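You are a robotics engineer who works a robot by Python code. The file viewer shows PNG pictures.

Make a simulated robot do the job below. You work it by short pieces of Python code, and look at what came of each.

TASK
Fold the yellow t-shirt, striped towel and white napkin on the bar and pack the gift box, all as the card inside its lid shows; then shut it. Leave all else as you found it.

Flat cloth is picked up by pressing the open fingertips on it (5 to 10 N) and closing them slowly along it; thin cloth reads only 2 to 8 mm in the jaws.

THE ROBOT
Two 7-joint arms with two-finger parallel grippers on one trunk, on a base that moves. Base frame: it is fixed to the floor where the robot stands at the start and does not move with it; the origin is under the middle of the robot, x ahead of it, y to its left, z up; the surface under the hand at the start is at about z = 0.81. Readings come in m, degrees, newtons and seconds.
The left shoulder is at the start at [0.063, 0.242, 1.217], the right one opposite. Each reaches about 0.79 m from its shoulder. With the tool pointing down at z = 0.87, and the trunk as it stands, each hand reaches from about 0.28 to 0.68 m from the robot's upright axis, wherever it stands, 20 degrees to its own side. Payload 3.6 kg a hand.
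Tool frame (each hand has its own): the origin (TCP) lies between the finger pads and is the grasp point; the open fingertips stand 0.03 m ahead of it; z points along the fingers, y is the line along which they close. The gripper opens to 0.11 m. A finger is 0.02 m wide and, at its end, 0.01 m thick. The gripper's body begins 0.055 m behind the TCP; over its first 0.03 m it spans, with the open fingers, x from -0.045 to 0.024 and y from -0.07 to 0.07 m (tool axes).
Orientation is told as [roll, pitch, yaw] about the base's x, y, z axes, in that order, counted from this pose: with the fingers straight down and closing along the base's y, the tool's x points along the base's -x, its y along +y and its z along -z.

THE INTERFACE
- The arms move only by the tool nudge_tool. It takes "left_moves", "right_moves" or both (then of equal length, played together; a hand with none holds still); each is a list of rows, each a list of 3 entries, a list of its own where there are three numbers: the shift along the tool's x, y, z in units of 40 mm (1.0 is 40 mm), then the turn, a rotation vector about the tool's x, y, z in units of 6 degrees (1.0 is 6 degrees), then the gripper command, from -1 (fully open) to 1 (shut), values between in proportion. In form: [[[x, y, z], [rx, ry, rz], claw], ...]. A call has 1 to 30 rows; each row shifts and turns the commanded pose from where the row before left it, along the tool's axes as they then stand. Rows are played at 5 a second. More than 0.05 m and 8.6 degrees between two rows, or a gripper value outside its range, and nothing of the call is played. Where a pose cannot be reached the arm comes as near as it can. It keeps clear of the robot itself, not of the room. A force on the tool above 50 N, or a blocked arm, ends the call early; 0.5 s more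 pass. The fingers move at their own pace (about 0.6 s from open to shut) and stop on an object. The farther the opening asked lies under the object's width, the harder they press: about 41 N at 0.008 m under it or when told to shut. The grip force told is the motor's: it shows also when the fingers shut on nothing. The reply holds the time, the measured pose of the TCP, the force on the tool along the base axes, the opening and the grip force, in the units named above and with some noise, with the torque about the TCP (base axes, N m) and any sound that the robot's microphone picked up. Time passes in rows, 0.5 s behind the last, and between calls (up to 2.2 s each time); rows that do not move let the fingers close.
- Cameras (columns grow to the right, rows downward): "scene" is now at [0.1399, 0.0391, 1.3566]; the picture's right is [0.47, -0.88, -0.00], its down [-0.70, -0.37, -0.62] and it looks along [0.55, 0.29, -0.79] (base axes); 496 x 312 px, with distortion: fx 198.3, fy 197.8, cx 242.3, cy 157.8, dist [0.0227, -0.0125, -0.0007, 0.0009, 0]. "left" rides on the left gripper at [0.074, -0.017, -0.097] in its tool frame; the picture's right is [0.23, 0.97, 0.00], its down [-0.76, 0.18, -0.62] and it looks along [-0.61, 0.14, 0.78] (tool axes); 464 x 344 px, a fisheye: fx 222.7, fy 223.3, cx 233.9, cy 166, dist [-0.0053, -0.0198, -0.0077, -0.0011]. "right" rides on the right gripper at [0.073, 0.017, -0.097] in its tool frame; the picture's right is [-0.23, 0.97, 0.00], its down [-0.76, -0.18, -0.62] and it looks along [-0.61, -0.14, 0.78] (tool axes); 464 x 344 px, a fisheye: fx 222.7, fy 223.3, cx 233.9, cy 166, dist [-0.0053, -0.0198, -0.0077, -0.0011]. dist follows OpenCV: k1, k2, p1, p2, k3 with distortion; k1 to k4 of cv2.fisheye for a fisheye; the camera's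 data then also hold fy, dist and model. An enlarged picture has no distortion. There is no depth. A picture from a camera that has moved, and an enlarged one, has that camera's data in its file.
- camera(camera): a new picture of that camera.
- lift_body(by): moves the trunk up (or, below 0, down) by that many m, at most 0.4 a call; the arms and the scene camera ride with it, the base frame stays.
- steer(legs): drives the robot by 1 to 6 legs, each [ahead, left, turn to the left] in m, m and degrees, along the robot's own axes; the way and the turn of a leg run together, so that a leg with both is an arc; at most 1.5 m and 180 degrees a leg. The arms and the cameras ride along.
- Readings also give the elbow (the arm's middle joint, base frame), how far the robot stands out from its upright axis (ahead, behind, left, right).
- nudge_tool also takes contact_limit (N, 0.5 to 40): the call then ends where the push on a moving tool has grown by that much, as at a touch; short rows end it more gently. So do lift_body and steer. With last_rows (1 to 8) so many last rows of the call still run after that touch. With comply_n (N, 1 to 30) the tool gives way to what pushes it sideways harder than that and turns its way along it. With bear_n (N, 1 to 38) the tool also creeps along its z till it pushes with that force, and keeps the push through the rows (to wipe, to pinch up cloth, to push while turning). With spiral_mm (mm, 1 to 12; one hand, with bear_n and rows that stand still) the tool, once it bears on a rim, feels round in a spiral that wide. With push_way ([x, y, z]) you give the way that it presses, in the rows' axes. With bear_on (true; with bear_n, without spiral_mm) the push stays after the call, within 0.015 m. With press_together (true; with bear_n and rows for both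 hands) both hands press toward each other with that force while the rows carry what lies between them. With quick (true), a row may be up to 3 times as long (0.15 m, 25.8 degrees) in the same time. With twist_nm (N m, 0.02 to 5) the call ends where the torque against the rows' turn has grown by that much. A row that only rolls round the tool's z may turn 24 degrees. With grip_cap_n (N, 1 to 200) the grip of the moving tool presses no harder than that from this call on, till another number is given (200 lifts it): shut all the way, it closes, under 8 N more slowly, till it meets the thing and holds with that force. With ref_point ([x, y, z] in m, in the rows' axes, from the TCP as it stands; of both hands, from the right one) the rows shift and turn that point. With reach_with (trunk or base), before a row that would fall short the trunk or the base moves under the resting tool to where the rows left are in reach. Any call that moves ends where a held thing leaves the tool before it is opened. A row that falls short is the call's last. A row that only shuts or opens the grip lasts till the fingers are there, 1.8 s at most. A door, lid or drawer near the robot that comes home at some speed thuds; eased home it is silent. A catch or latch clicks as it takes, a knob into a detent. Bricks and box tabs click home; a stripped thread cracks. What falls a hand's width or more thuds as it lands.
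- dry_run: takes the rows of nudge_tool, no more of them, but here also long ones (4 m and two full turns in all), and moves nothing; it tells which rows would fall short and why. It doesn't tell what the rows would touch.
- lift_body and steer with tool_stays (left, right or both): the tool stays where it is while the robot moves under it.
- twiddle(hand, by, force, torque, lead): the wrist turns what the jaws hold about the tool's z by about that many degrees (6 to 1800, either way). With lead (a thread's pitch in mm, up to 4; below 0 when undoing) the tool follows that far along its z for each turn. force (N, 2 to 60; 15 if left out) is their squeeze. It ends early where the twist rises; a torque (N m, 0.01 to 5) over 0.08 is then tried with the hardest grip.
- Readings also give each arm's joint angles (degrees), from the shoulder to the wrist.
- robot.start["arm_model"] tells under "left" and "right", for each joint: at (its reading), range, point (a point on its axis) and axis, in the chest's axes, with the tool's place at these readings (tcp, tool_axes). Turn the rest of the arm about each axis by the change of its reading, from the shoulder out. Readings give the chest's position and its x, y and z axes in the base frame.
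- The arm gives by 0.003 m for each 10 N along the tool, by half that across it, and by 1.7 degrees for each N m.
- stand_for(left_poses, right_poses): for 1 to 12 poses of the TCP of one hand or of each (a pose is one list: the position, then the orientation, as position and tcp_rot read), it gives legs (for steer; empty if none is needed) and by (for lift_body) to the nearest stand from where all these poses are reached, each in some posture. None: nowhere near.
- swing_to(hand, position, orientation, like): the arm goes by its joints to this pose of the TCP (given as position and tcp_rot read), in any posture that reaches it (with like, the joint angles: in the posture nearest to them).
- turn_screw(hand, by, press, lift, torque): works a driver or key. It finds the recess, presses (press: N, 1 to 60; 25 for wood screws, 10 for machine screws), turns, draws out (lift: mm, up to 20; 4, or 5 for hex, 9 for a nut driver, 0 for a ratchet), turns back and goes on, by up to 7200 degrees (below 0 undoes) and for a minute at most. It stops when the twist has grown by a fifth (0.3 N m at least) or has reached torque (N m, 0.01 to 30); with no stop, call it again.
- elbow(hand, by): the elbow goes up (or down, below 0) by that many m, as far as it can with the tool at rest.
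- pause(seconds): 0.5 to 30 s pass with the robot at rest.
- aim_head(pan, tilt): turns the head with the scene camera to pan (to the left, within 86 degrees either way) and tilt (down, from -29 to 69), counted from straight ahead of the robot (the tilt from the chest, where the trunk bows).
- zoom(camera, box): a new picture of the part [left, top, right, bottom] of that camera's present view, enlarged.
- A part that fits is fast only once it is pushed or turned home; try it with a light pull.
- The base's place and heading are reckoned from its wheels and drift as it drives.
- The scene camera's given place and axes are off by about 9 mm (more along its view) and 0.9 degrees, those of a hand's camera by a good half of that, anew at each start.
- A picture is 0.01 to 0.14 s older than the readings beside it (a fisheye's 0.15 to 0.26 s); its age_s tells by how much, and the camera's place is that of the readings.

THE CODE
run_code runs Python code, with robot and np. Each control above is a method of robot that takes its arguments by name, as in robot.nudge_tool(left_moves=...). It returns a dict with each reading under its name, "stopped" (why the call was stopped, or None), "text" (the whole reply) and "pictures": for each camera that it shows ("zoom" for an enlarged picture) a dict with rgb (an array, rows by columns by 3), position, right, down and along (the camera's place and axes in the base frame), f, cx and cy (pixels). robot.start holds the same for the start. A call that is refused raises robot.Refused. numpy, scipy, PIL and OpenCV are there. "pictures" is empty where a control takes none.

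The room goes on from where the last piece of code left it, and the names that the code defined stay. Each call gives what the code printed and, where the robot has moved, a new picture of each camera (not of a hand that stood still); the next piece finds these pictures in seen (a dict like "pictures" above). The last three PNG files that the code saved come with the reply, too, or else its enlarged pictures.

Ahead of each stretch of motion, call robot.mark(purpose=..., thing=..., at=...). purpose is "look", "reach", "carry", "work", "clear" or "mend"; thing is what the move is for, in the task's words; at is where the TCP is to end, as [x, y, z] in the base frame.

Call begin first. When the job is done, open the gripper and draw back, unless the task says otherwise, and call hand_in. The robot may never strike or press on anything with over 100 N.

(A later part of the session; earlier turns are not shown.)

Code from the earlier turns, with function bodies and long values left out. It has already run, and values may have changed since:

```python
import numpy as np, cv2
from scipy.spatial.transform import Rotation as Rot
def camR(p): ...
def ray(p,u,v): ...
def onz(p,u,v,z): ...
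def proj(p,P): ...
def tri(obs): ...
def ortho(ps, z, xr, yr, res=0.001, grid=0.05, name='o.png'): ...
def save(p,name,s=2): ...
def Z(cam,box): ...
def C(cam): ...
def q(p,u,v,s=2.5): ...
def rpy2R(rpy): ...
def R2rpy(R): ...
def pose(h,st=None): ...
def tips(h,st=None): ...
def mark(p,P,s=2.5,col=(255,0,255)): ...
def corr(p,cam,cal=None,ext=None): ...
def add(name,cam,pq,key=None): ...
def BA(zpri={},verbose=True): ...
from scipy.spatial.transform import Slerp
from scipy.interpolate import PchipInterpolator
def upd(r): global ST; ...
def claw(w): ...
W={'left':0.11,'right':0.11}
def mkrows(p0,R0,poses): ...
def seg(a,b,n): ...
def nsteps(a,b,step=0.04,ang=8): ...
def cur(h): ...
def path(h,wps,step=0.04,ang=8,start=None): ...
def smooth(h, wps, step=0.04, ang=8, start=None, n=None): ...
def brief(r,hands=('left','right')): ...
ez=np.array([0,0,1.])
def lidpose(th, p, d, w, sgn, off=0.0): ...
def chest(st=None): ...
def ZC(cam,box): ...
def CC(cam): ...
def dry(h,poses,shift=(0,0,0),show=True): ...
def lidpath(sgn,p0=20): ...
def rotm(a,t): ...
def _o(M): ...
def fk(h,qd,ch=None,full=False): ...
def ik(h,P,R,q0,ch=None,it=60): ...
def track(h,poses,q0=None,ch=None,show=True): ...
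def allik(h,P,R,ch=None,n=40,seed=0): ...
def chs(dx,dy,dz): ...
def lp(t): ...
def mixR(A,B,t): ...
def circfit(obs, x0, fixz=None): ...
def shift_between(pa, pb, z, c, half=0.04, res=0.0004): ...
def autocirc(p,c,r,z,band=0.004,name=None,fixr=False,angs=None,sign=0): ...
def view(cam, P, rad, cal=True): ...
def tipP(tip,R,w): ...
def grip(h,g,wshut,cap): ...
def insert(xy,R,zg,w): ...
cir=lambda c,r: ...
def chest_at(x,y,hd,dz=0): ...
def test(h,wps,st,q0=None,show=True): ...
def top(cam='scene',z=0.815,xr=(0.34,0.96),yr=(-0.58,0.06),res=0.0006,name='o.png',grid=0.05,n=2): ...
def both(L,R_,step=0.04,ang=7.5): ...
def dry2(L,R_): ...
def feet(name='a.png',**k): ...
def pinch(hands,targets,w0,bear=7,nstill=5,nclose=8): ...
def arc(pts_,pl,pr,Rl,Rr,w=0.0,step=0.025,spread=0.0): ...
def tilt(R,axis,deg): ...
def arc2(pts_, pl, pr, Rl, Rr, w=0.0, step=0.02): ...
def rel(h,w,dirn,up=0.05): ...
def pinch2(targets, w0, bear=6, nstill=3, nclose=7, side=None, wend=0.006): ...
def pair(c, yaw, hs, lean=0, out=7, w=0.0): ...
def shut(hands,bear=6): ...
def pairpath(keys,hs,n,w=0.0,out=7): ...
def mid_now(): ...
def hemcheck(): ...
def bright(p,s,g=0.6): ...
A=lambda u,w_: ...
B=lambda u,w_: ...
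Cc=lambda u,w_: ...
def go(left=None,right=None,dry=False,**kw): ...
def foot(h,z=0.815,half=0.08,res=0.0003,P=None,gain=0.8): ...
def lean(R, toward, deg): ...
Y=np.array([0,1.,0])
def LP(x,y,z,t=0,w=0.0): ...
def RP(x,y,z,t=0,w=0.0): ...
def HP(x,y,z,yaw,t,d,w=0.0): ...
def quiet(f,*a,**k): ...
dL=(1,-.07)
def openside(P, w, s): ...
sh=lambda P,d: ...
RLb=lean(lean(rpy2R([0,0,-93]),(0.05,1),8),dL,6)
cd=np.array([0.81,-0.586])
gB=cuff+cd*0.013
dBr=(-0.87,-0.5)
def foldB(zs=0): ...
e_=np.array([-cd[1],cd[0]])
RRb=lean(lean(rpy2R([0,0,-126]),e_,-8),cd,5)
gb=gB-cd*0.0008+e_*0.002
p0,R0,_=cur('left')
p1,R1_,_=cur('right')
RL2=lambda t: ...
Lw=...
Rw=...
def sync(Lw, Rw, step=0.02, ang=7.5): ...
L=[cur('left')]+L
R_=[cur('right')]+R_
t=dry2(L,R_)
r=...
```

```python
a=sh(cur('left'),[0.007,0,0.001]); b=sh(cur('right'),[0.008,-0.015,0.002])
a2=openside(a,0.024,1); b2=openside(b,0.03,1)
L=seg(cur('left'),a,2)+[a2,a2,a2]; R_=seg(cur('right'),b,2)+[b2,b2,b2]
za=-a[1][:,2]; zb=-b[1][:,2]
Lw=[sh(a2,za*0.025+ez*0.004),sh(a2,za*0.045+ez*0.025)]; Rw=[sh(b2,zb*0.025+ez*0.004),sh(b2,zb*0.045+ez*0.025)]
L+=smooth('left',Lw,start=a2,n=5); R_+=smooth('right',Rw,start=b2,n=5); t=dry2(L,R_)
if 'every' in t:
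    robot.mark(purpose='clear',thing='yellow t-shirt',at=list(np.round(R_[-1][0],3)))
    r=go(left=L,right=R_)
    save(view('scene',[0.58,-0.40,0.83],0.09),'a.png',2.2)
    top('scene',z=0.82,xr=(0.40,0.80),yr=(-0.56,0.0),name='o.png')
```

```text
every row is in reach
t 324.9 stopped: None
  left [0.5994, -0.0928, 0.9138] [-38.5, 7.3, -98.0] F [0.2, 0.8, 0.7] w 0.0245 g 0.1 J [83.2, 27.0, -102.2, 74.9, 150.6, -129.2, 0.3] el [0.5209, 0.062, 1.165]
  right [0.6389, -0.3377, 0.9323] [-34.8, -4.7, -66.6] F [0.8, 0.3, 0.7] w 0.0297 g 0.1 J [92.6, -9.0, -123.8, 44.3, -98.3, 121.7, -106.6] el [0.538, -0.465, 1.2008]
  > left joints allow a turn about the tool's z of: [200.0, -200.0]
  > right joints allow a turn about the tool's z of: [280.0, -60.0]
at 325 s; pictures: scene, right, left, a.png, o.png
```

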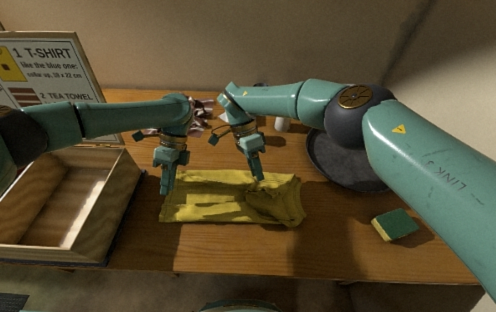

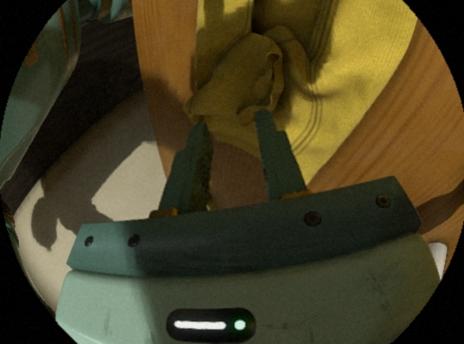

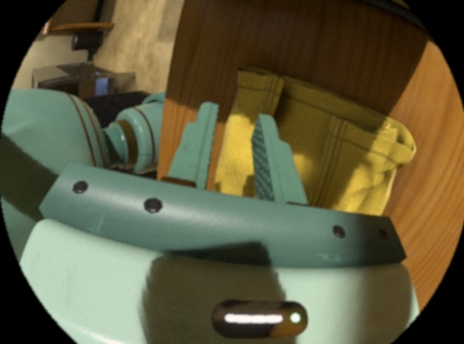

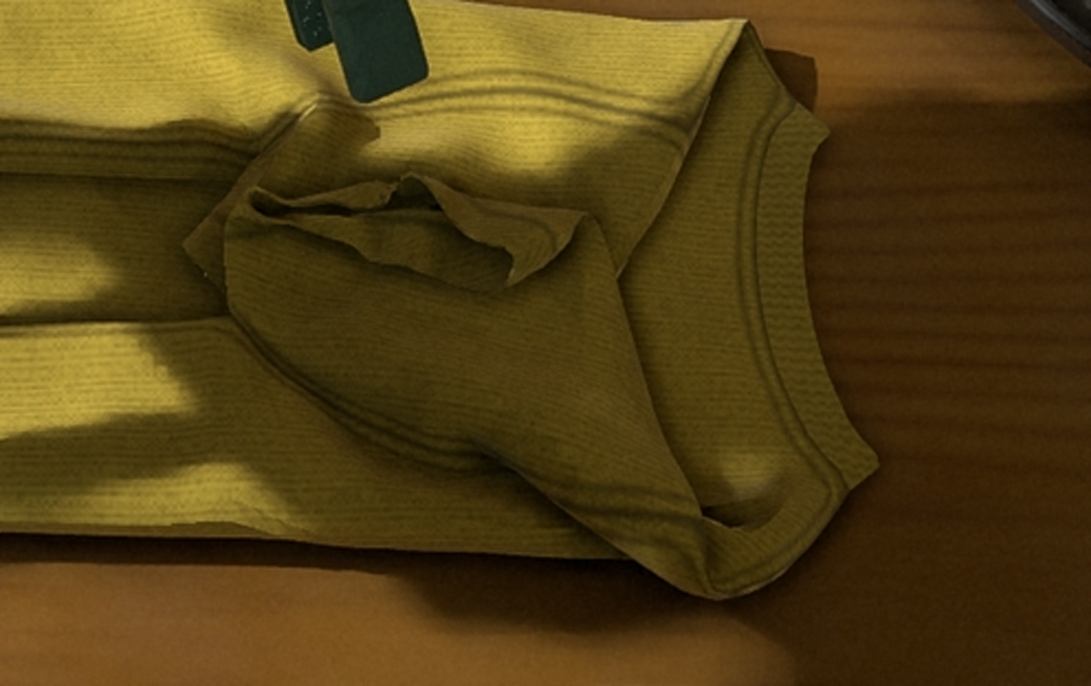

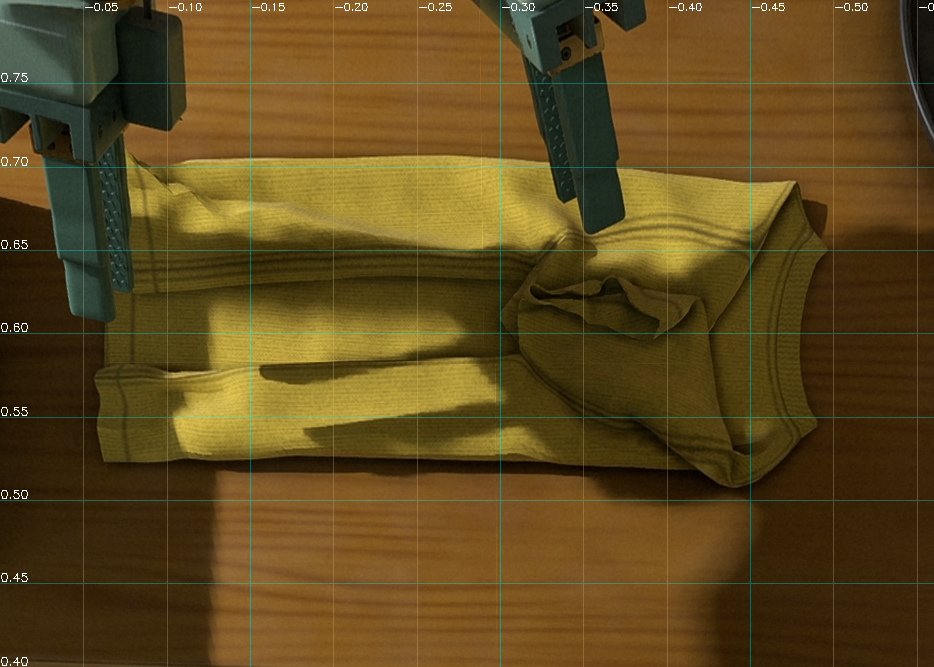

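```python
pa=view('scene',[0.60,-0.38,0.83],0.07); save(pa,'a.png',2)
pb=view('right',[0.60,-0.38,0.83],0.07); save(pb,'b.png',2)
```

```text
at 325 s; pictures: a.png, b.png
```

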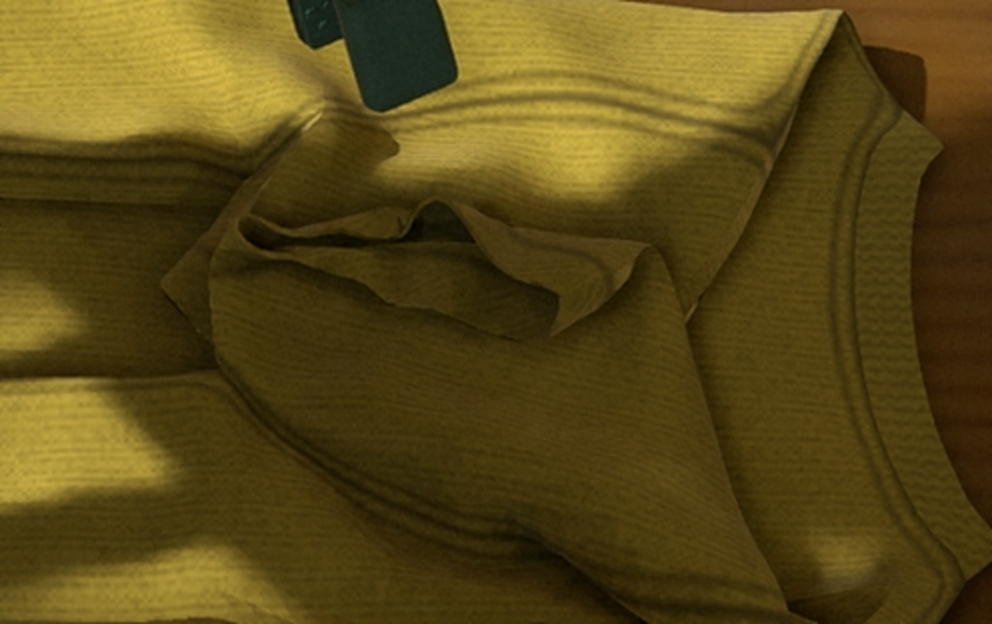

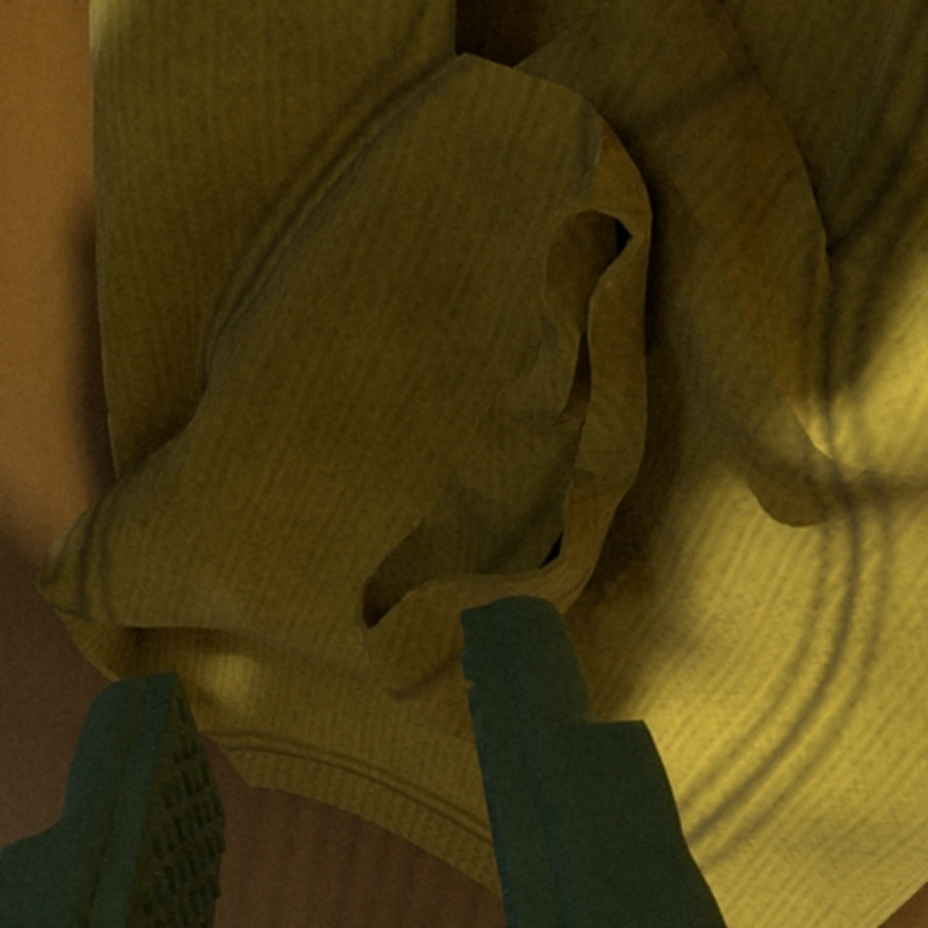

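```python
for nm,a,b in [('tip',(552,336),(368,625)),('low corner',(243,222),(610,212)),('kink',(432,200),(585,480)),('armpit',(217,368),(462,54)),('topfold',(645,243),(398,693))]:
    print(nm,tri([q(pa,*a,2),q(pb,*b,2)]))
pc=view('scene',[0.52,-0.44,0.83],0.05); save(pc,'a.png',1.5)
pd=view('right',[0.52,-0.44,0.83],0.05); save(pd,'b.png',1.5)
```

```text
tip (array([ 0.59  , -0.3926,  0.8418]), [0.0049, 0.0049])
low corner (array([ 0.6169, -0.3188,  0.8401]), [0.0008, 0.0008])
kink (array([ 0.6228, -0.3615,  0.8357]), [0.0031, 0.0031])
armpit (array([ 0.5867, -0.3133,  0.8249]), [0.0015, 0.0015])
topfold (array([ 0.6038, -0.4085,  0.8477]), [0.0041, 0.0041])
at 325 s; pictures: a.png, b.png
```

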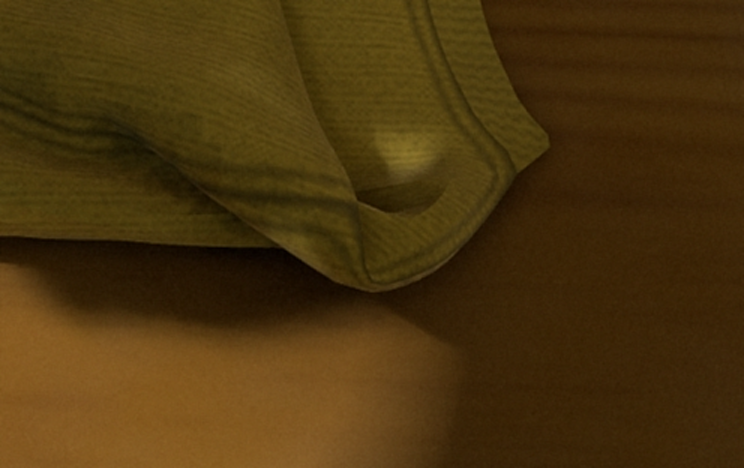

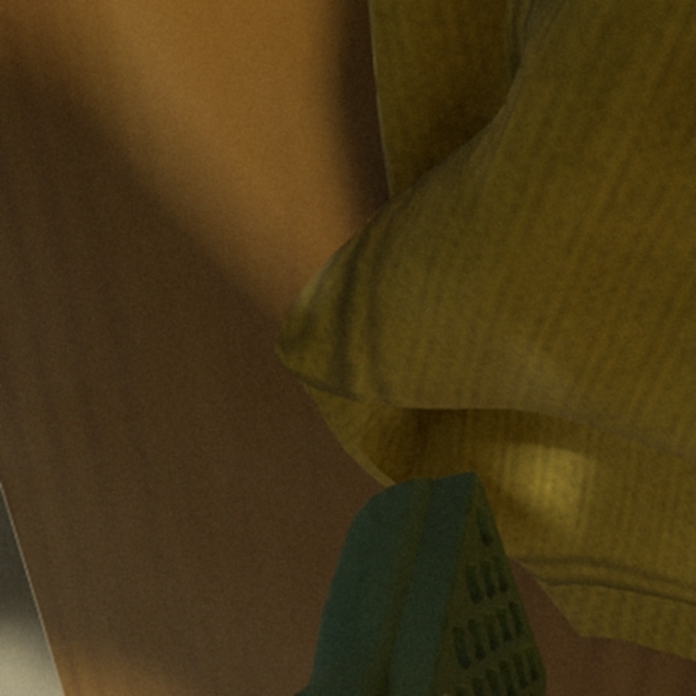

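```python
Rw=[HP(.607,-.386,.875,-80,8,dBr,0.04),HP(.603,-.388,.837,-82,0,dBr,0.04)]
R_=smooth('right',Rw,0.018); b=R_[-1]
R_+=[b]+[(b[0],b[1],w) for w in (0.028,0.016,0.006,0,0)]
R2=smooth('right',[HP(.612,-.387,.862,-82,0,dBr),HP(.64,-.379,.862,-76,14,dBr),HP(.655,-.372,.837,-72,28,dBr)],0.015,start=R_[-1])
t=dry('right',(R_+R2)[:30])
if 'every' in t:
    robot.mark(purpose='mend',thing='yellow t-shirt',at=[0.603,-0.388,0.867])
    r=go(right=R_)
    if not r['stopped'] and r['text']: r=go(right=R2)
    save(view('scene',[0.58,-0.40,0.83],0.09),'a.png',2.2)
```

```text
every row is in reach
t 328.9 stopped: None
  right [0.6023, -0.3882, 0.8667] [-0.1, 0.1, -82.2] F [0.3, 0.2, 0.6] w 0.0024 g 40.7 J [88.3, 23.4, -113.5, 99.0, -123.7, 76.8, -40.0] el [0.5268, -0.6381, 1.184]
  > right joints allow a turn about the tool's z of: [240.0, -140.0]
t 330.8 stopped: None
  right [0.6669, -0.3647, 0.8636] [-27.6, -5.7, -70.7] F [0.8, 0.5, 0.6] w 0.0024 g 40.4 J [84.2, -7.8, -123.6, 35.4, -99.7, 109.3, -103.0] el [0.531, -0.4708, 1.1569]
  > right joints allow a turn about the tool's z of: [280.0, -70.0]
at 331 s; pictures: scene, right, a.png
```

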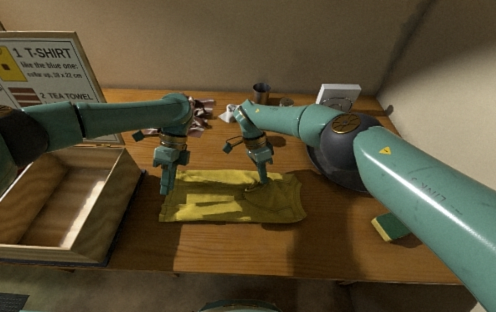

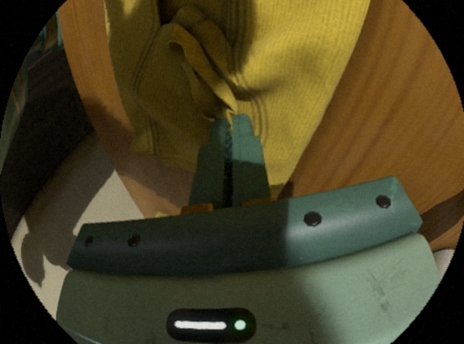

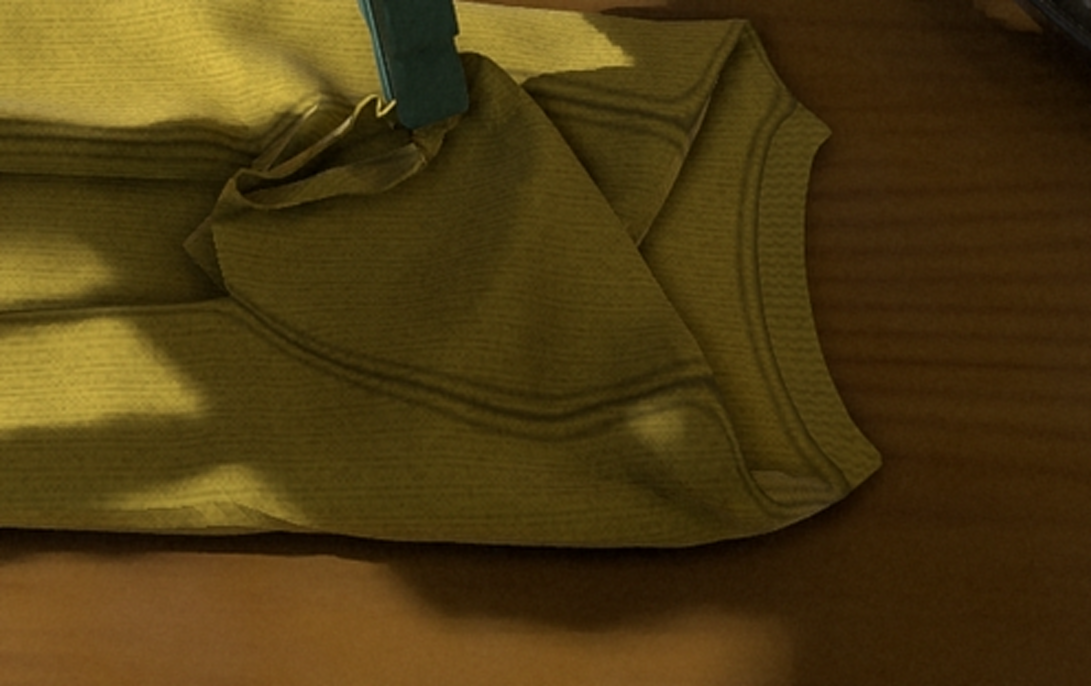

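```python
b=sh(cur('right'),[-0.007,-0.002,0]); b2=openside(b,0.024,1); zb=-b[1][:,2]
hl,hr=pair([0.606,-0.462,0.875],-3,0.071,8,7,0.046)
R0=[b,b2,b2]
Rw=[sh(b2,zb*0.022+ez*0.006),sh(b2,zb*0.035+ez*0.035),HP(.69,-.43,.895,-125,0,dBr,0.04),hr]
Lw=[HP(.57,-.12,.90,-85,-20,dL,0.03),HP(.54,-.20,.905,-60,-8,dL,0.04),HP(.52,-.33,.90,-25,-5,dL,0.046),hl]
n=22
R_=R0+smooth('right',Rw,start=b2,n=n); L=smooth('left',Lw,n=n+3); t=dry2(L,R_)
# the fold itself
keys=[([0.606,-0.462,0.875],-3,8),([0.606,-0.445,0.815],-3,8),([0.608,-0.39,0.91],-3,0),([0.612,-0.28,0.975],-3,-8),([0.616,-0.17,0.93],-3,-16),([0.619,-0.11,0.84],-3,-22)]
Lf,Rf=pairpath(keys,0.071,18)
La=L[2::3]+[L[-1]]+Lf; Ra_=R_[2::3]+[R_[-1]]+Rf; print(len(La)); print(go(left=La,right=Ra_,dry=True)['text'])
```

```text
every row is in reach
27
right hand would fall short: row 22, 23, 24, 25, 26, 27 (row 22: joint 2 at its end (1 is at the shoulder); short by 0.023 m and 2.0 degrees; no clear posture reaches the last pose from here; it does with the base 0.071 m ahead and 0.071 to the left and the trunk moved by -0.3; with reach_with the robot looks for a place from which the rows are in reach)
right hand would fall short: row 22, 23, 24, 25, 26, 27 (row 22: joint 2 at its end (1 is at the shoulder); short by 0.023 m and 2.0 degrees; no clear posture reaches the last pose from here; it does with the base 0.071 m ahead and 0.071 to the left and the trunk moved by -0.3; with reach_with the robot looks for a place from which the rows are in reach)
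at 331 s; pictures: scene
```

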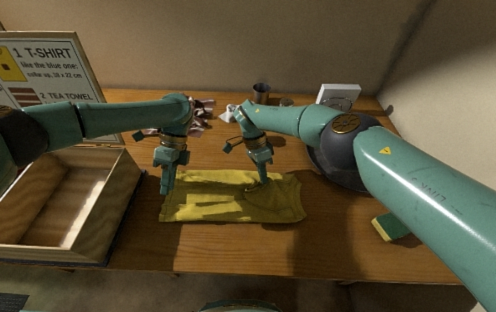

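```python
robot.mark(purpose='reach',thing='yellow t-shirt',at=list(np.round(hr[0],3)))
r=go(left=L,right=R_)
feet('a.png',z=0.818)
top('scene',z=0.82,xr=(0.40,0.80),yr=(-0.56,0.0),name='o.png')
```

```text
t 336.8 stopped: None
  left [0.5298, -0.4624, 0.905] [7.8, -7.1, -4.0] F [-0.2, -0.2, 0.0] w 0.0455 g 0.0 J [81.1, -23.4, -103.9, 68.6, 105.4, -103.8, 125.1] el [0.5009, -0.2041, 1.158]
  right [0.6805, -0.4714, 0.9034] [-8.0, -7.0, 178.0] F [0.5, 0.2, 0.3] w 0.0444 g 0.0 J [85.3, 34.0, -100.2, 82.2, -110.3, 84.3, 24.4] el [0.5029, -0.6889, 1.1789]
  > left joints allow a turn about the tool's z of: [300.0, -40.0]
  > right joints allow a turn about the tool's z of: [170.0, -200.0]
at 337 s; pictures: scene, right, left, a.png, o.png
```

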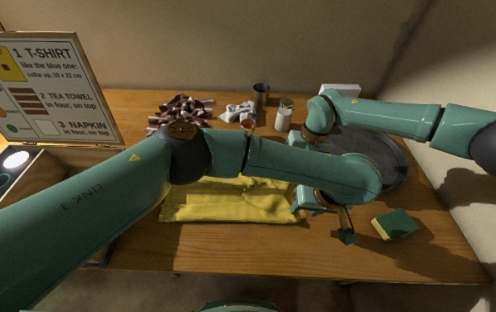

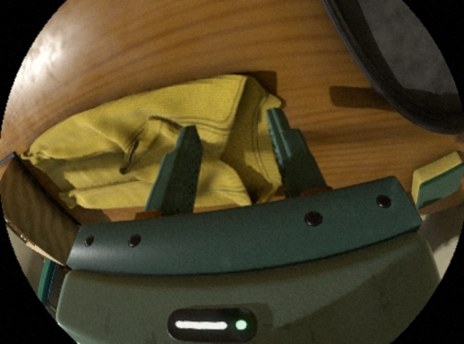

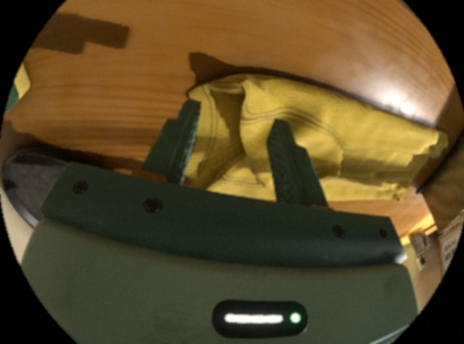

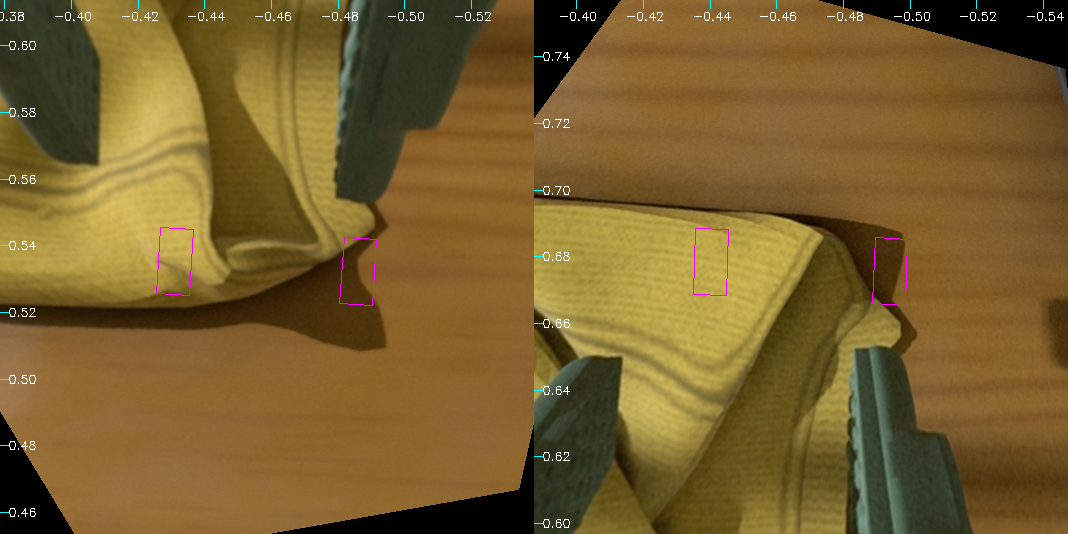

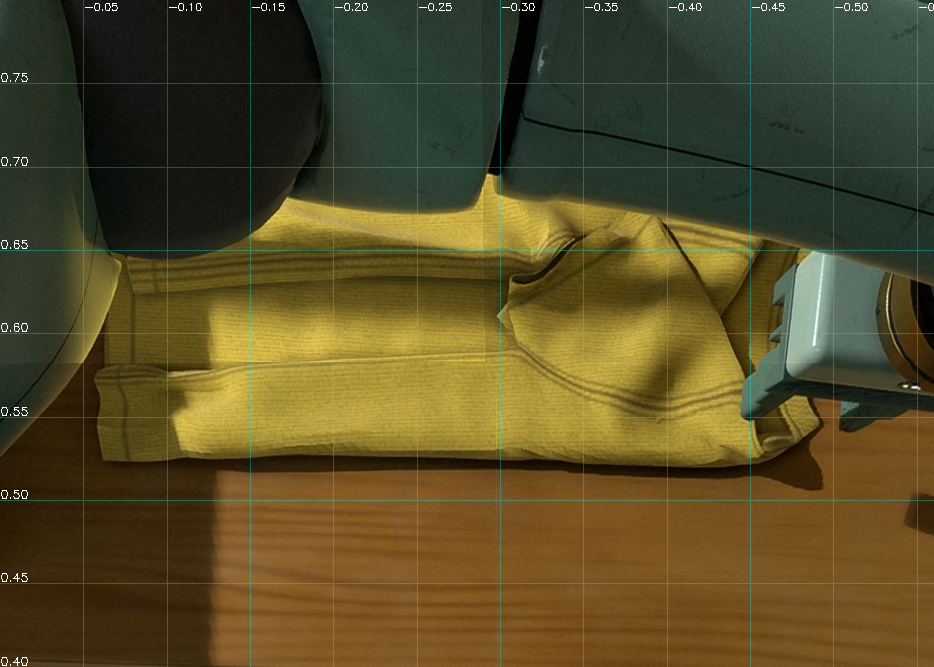

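```python
Rl_,Rr_=hl[1],hr[1]
robot.mark(purpose='reach',thing='yellow t-shirt',at=[0.535,-0.451,0.845])
L,R_=both([tipP([.535,-.451,.835],Rl_,0.052)],[tipP([.677,-.467,.832],Rr_,0.04)],step=0.02); r=go(left=L,right=R_,quiet=True)
def pinch3(T,bear=7,nstill=3,nclose=7,wend=0.006):
    # T[h]=(tip xyz,R,opening,side)
    go(**{h:[tipP(v[0],v[1],v[2])] for h,v in T.items()},quiet=True); rows={}
    for h,(tp,R,w0,s) in T.items():
        dw=(w0-wend)/nclose
        rows[h+'_moves']=[[[0,0,0],[0,0,0],claw(w0)]]*nstill+[[[0,s*dw/2/0.04,0],[0,0,0],claw(w0-dw*(i+1))] for i in range(nclose)]+[[[0,0,0],[0,0,0],1.0]]*2
    r=upd(robot.nudge_tool(**rows,bear_n=bear))
    for h in T: W[h]=0.0
    brief(r,list(T)); return r
r=pinch3(dict(left=([.535,-.451,.822],Rl_,0.052,1),right=([.677,-.467,.822],Rr_,0.04,-1)),bear=7)
save(view('left',[0.535,-0.435,0.82],0.045),'a.png',1.3); save(view('right',[0.677,-0.452,0.82],0.045),'b.png',1.3)
```

```text
t 346.5 stopped: None
  left [0.5335, -0.4309, 0.8425] [7.7, -6.7, -4.1] F [-0.2, -2.0, 7.1] w 0.0077 g 6.5 J [74.4, -18.5, -108.2, 69.2, 96.6, -97.0, 121.2] el [0.5002, -0.1802, 1.1209]
  right [0.6812, -0.4521, 0.8463] [-8.3, -6.7, 177.9] F [-0.1, -1.7, 6.6] w 0.007 g 4.8 J [78.6, 28.6, -100.2, 74.6, -111.5, 78.5, 25.0] el [0.5071, -0.6619, 1.145]
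  > left joints allow a turn about the tool's z of: [290.0, -50.0]
  > right joints allow a turn about the tool's z of: [170.0, -200.0]
at 347 s; pictures: scene, right, left, a.png, b.png
```

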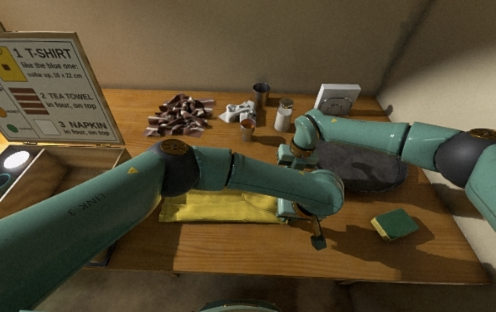

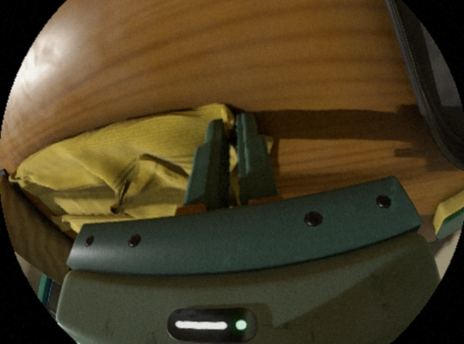

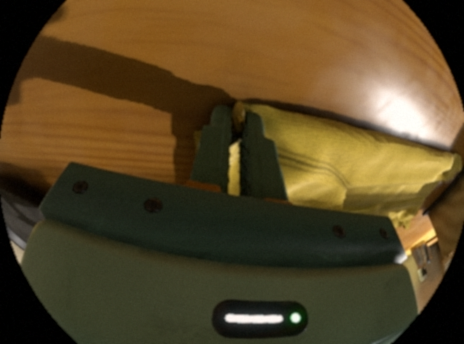

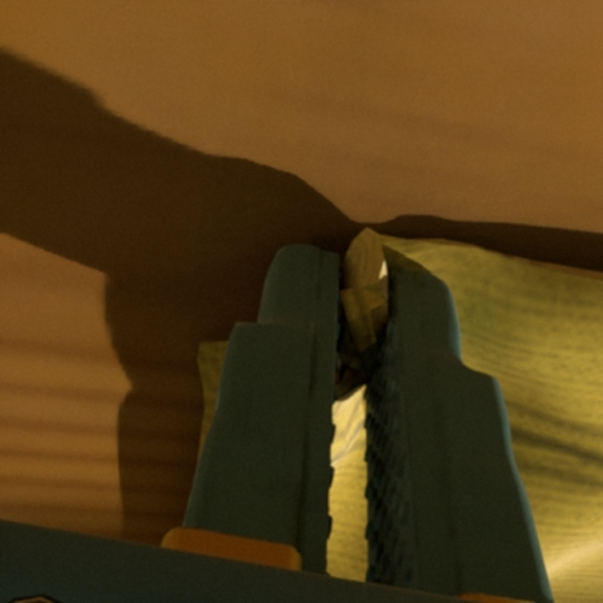

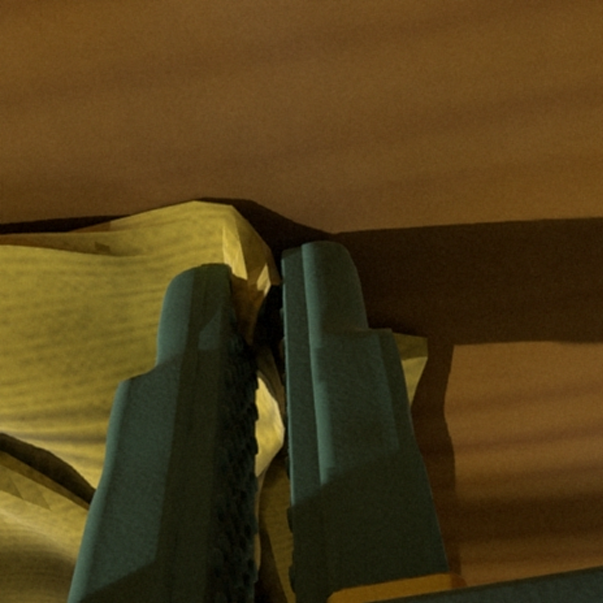

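```python
def tipnow(h):
    p,R=pose(h); return p+R[:,2]*0.03
tl0,tr0=tipnow('left'),tipnow('right'); print(tl0,tr0)
def PR(lean_,yaw=-3,out=7):
    a,b=pair([0,0,0],yaw,0.07,lean_,out); return a[1],b[1]
Lw=[];Rw=[]
for d,dr,ln in [((0,0.003,0.025),0,6),((0.001,0.02,0.062),0.004,0),((0.001,0.05,0.088),0.010,-10)]:
    a,b=PR(ln); Lw.append(tipP(tl0+d,a,0)); Rw.append(tipP(tr0+d+Y*dr,b,0))
L,R_=sync(Lw,Rw,0.016); L=[cur('left')]+L; R_=[cur('right')]+R_; t=dry2(L,R_)
if 'every' in t:
    robot.mark(purpose='work',thing='yellow t-shirt',at=[0.54,-0.17,0.93])
    r=go(left=L,right=R_)
    save(view('left',[0.56,-0.38,0.86],0.1),'a.png',1.3); save(view('right',[0.66,-0.39,0.86],0.1),'b.png',1.3)
```

```text
[ 0.5372 -0.4271  0.813 ] [ 0.6779 -0.4476  0.8168]
every row is in reach
t 348.9 stopped: None
  left [0.5358, -0.3716, 0.9283] [-9.9, -7.0, -1.7] F [0.1, 0.1, -0.3] w 0.0049 g 40.5 J [81.9, 5.7, -99.1, 104.4, 91.2, -89.4, 126.7] el [0.54, -0.0521, 1.1551]
  right [0.6834, -0.3839, 0.9311] [10.0, -7.0, 175.8] F [0.0, -0.1, 0.4] w 0.0038 g 40.9 J [93.0, 11.4, -108.4, 71.5, -115.7, 99.9, 32.1] el [0.5451, -0.573, 1.2102]
  > left joints allow a turn about the tool's z of: [300.0, -40.0]
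  > right joints allow a turn about the tool's z of: [160.0, -200.0]
at 349 s; pictures: scene, right, left, a.png, b.png
```

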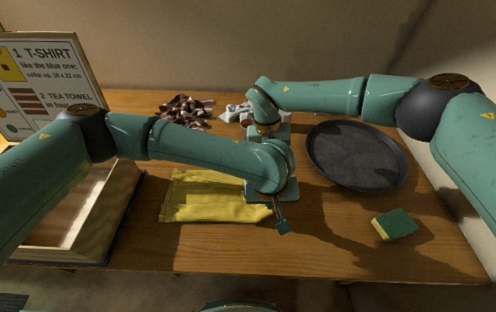

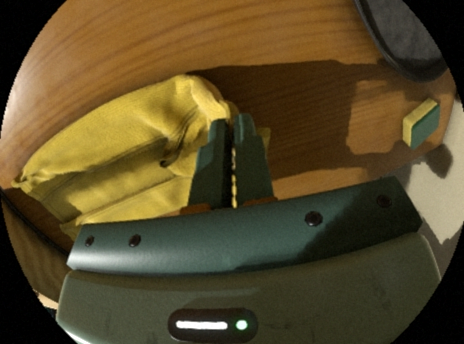

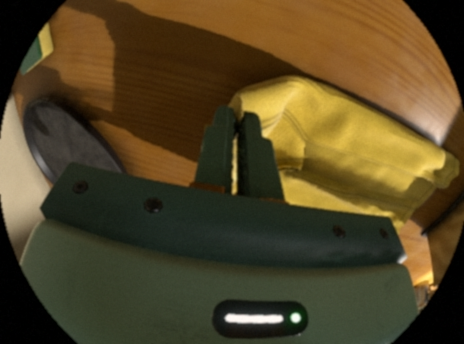

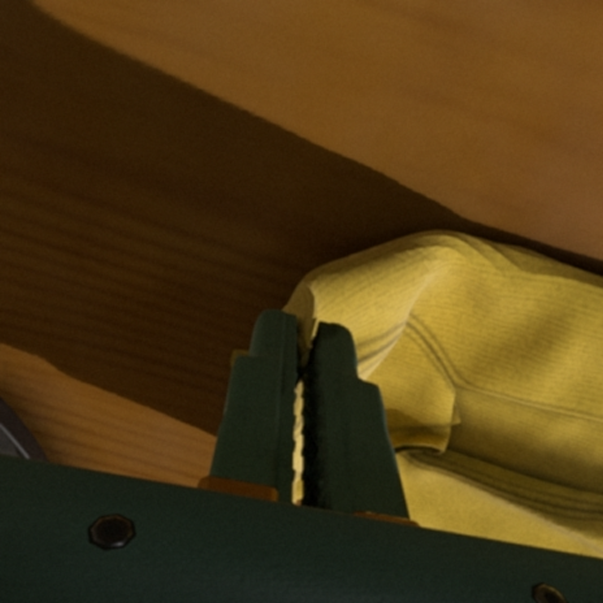

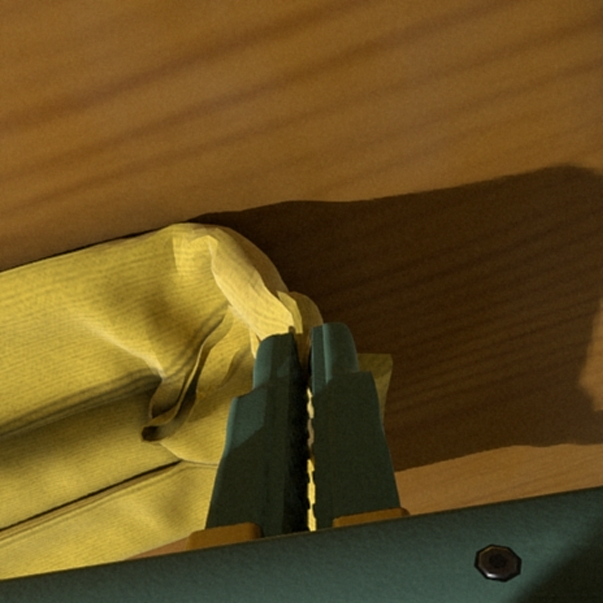

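```python
robot.mark(purpose='work',thing='yellow t-shirt',at=[0.54,-0.16,0.93])
r=upd(robot.steer(legs=[[0,0.205,0]])); brief(r,['left','right']); print({k:v for k,v in r.items() if 'base' in k})
save(view('left',[0.56,-0.20,0.85],0.13),'a.png',1.3); save(view('right',[0.66,-0.21,0.85],0.13),'b.png',1.3)
top('scene',z=0.82,xr=(0.40,0.80),yr=(-0.46,0.1),name='o.png')
```

```text
t 351.2 stopped: None
  left [0.5372, -0.1677, 0.9278] [-10.0, -7.0, -1.5] F [0.2, 0.1, -0.4] w 0.0049 g 41.1 J [81.8, 5.8, -99.1, 104.4, 91.0, -89.3, 126.8] el [0.5421, 0.1521, 1.1539]
  right [0.6843, -0.1798, 0.9311] [10.2, -7.1, 175.9] F [-0.1, -0.2, 0.4] w 0.0038 g 40.9 J [93.0, 11.3, -108.6, 71.5, -115.8, 100.1, 32.1] el [0.5471, -0.368, 1.21]
{}
at 351 s; pictures: scene, right, left, a.png, b.png, o.png
```

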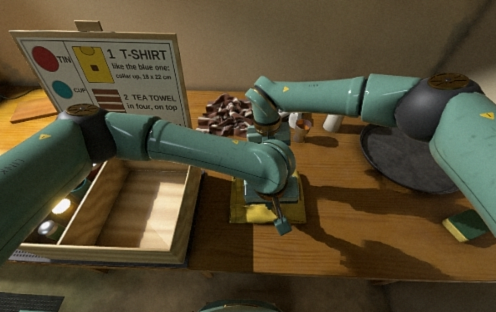

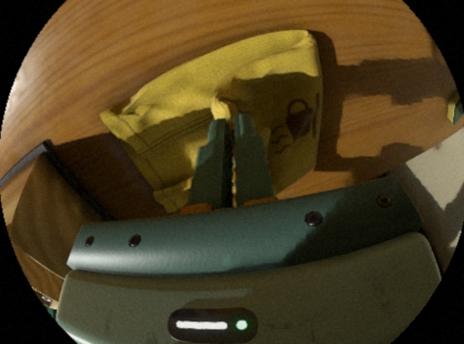

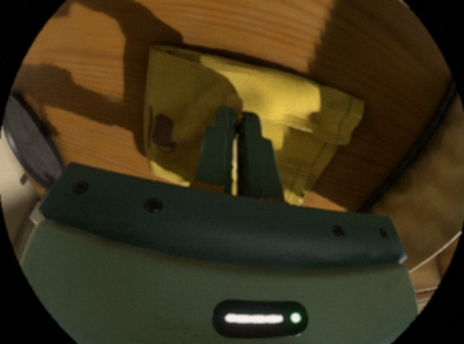

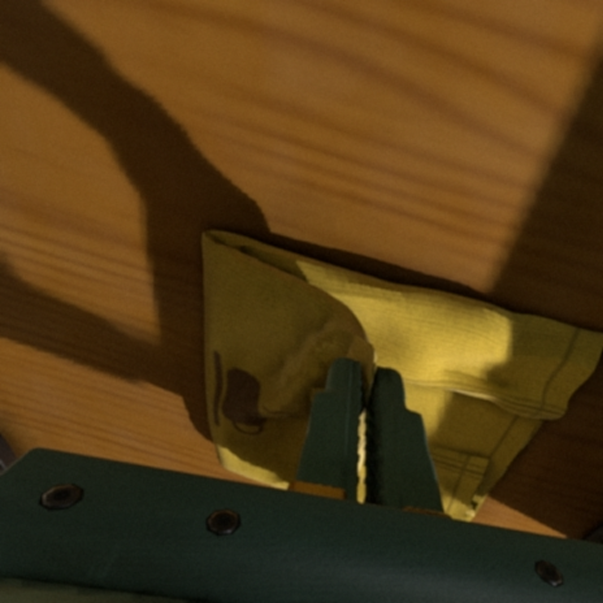

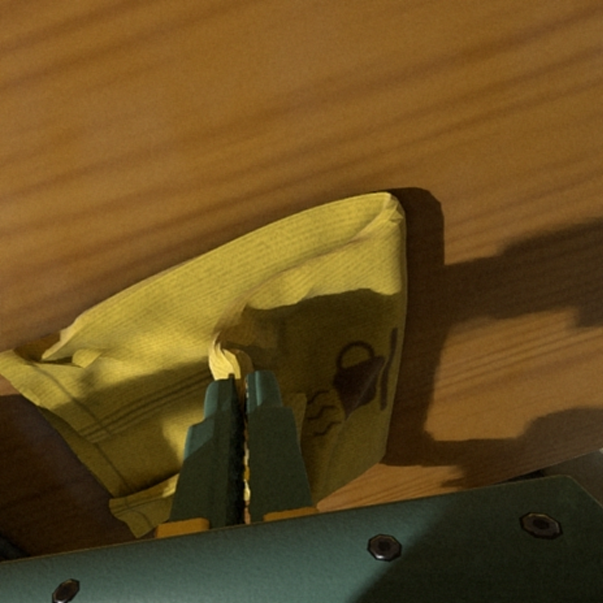

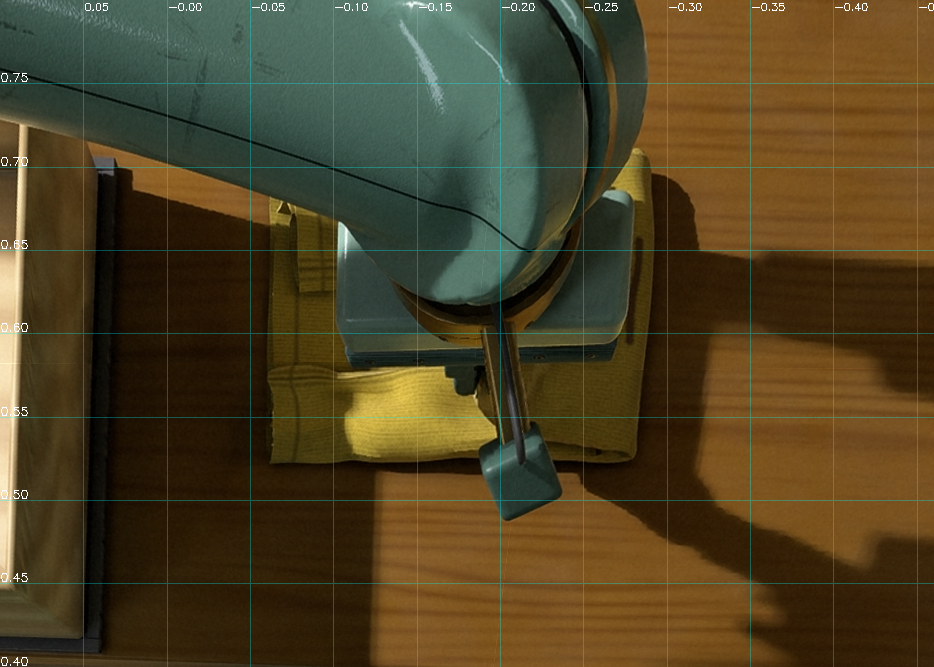

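```python
a,b=PR(-14); a2,b2=PR(-17)
Lw=[tipP([.540,-.138,.878],a,0),tipP([.540,-.114,.838],a2,0)]; Rw=[tipP([.682,-.138,.88],b,0),tipP([.683,-.106,.84],b2,0)]
L,R_=sync(Lw,Rw,0.014); t=dry2(L,R_)
if 'every' in t:
    robot.mark(purpose='work',thing='yellow t-shirt',at=[0.537,-0.105,0.867])
    r=go(left=L,right=R_)
    save(view('left',[0.56,-0.15,0.83],0.11),'a.png',1.5); save(view('right',[0.66,-0.15,0.83],0.11),'b.png',1.5)
    top('scene',z=0.825,xr=(0.44,0.78),yr=(-0.36,0.06),name='o.png')
```

```text
every row is in reach
t 353.3 stopped: None
  left [0.5367, -0.1047, 0.8669] [-17.1, -6.8, -0.8] F [0.2, 0.3, 0.2] w 0.0049 g 40.4 J [71.1, 21.2, -100.1, 110.8, 74.3, -76.5, 116.4] el [0.5109, 0.2349, 1.1039]
  right [0.6874, -0.097, 0.8686] [17.3, -6.5, 174.8] F [-0.4, -0.4, 1.4] w 0.0038 g 41.3 J [83.0, -14.0, -114.7, 36.9, -116.6, 102.5, 24.7] el [0.5229, -0.233, 1.1571]
  > left joints allow a turn about the tool's z of: [320.0, -60.0]
  > right joints allow a turn about the tool's z of: [150.0, -200.0]
at 354 s; pictures: scene, right, left, a.png, b.png, o.png
```

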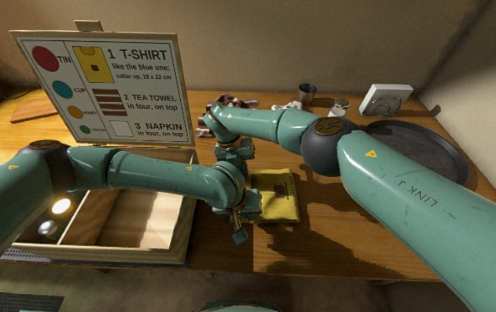

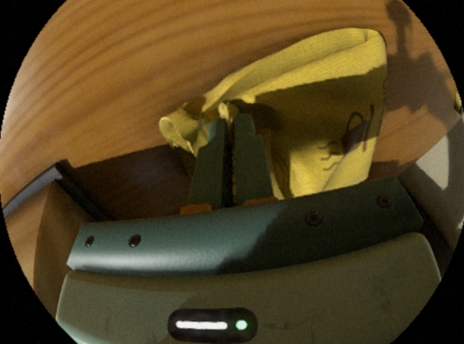

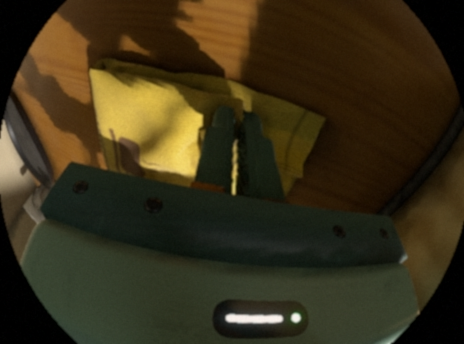

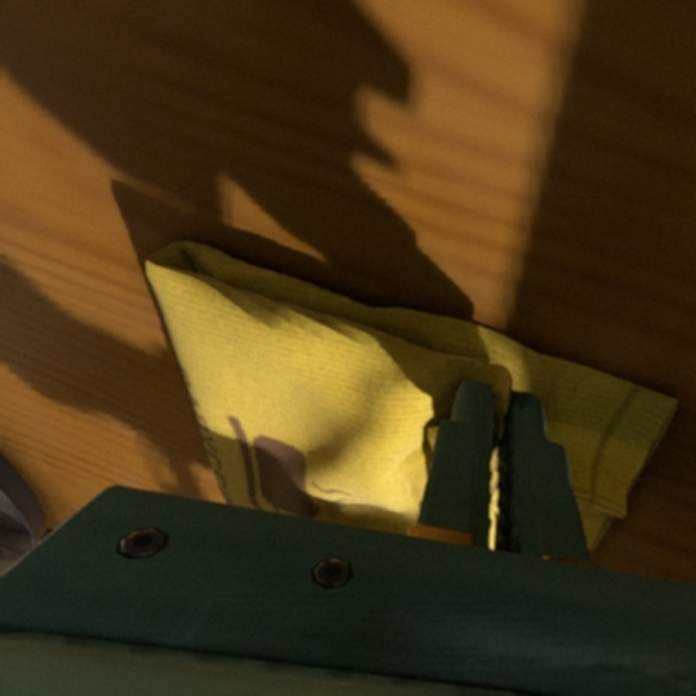

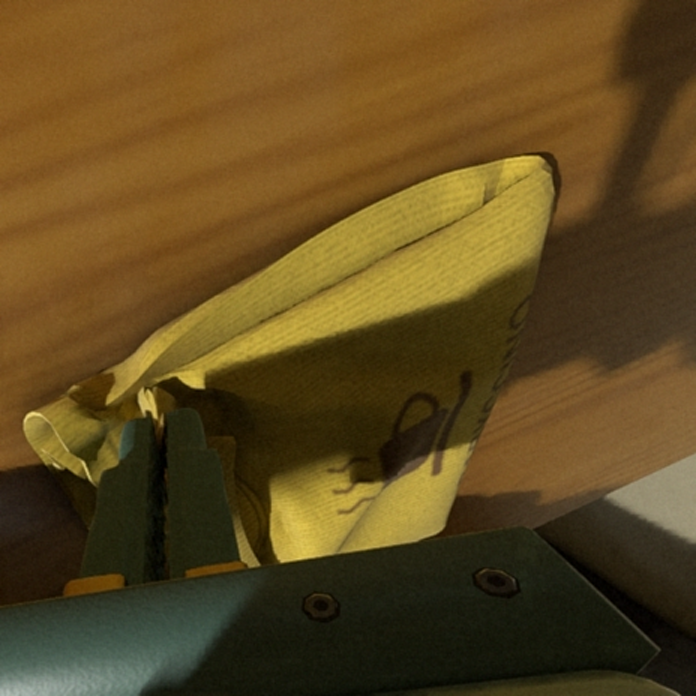

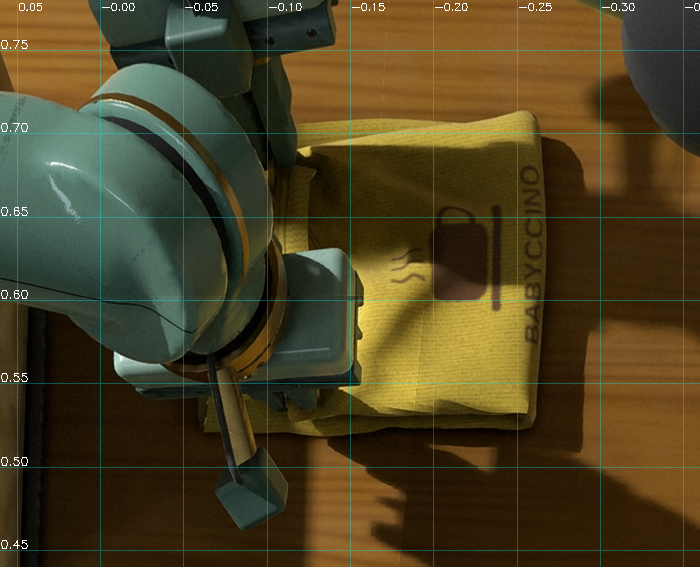

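```python
a=cur('left'); b=cur('right')
L=[sh(openside(a,w,1),ez*dz) for w,dz in((0.02,0.004),(0.04,0.008),(0.062,0.010),(0.062,0.010))]
R_=[sh(openside(b,w,-1),ez*dz) for w,dz in((0.02,0.004),(0.04,0.008),(0.056,0.010),(0.056,0.010))]
ra,rb=PR(-10)
Lw=[sh(L[-1],[0,0.010,0.02]),tipP([.54,-.118,.905],ra,0.062)]; Rw=[sh(R_[-1],[0,0.010,0.02]),tipP([.683,-.112,.905],rb,0.056)]
L+=smooth('left',Lw,start=L[-1],n=5); R_+=smooth('right',Rw,start=R_[-1],n=5); t=dry2(L,R_)
if 'every' in t:
    robot.mark(purpose='clear',thing='yellow t-shirt',at=list(np.round(L[-1][0],3)))
    r=go(left=L,right=R_)
    save(view('left',[0.58,-0.12,0.83],0.11),'a.png',1.5); save(view('right',[0.64,-0.12,0.83],0.11),'b.png',1.5)
    top('scene',z=0.825,xr=(0.44,0.78),yr=(-0.36,0.06),name='o.png')
```

```text
every row is in reach
t 356.0 stopped: None
  left [0.5373, -0.1128, 0.9347] [-10.3, -6.8, -2.2] F [0.0, 0.0, -0.1] w 0.0619 g 0.1 J [82.8, 16.1, -99.1, 113.9, 90.7, -88.7, 124.9] el [0.5381, 0.2079, 1.1612]
  right [0.6869, -0.1074, 0.9345] [9.9, -6.9, 175.7] F [0.2, 0.2, 0.4] w 0.056 g 0.1 J [92.0, -1.3, -108.1, 58.8, -113.9, 101.8, 31.3] el [0.547, -0.299, 1.205]
  > left joints allow a turn about the tool's z of: [290.0, -40.0]
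  > right joints allow a turn about the tool's z of: [160.0, -200.0]
at 356 s; pictures: scene, right, left, a.png, b.png, o.png
```

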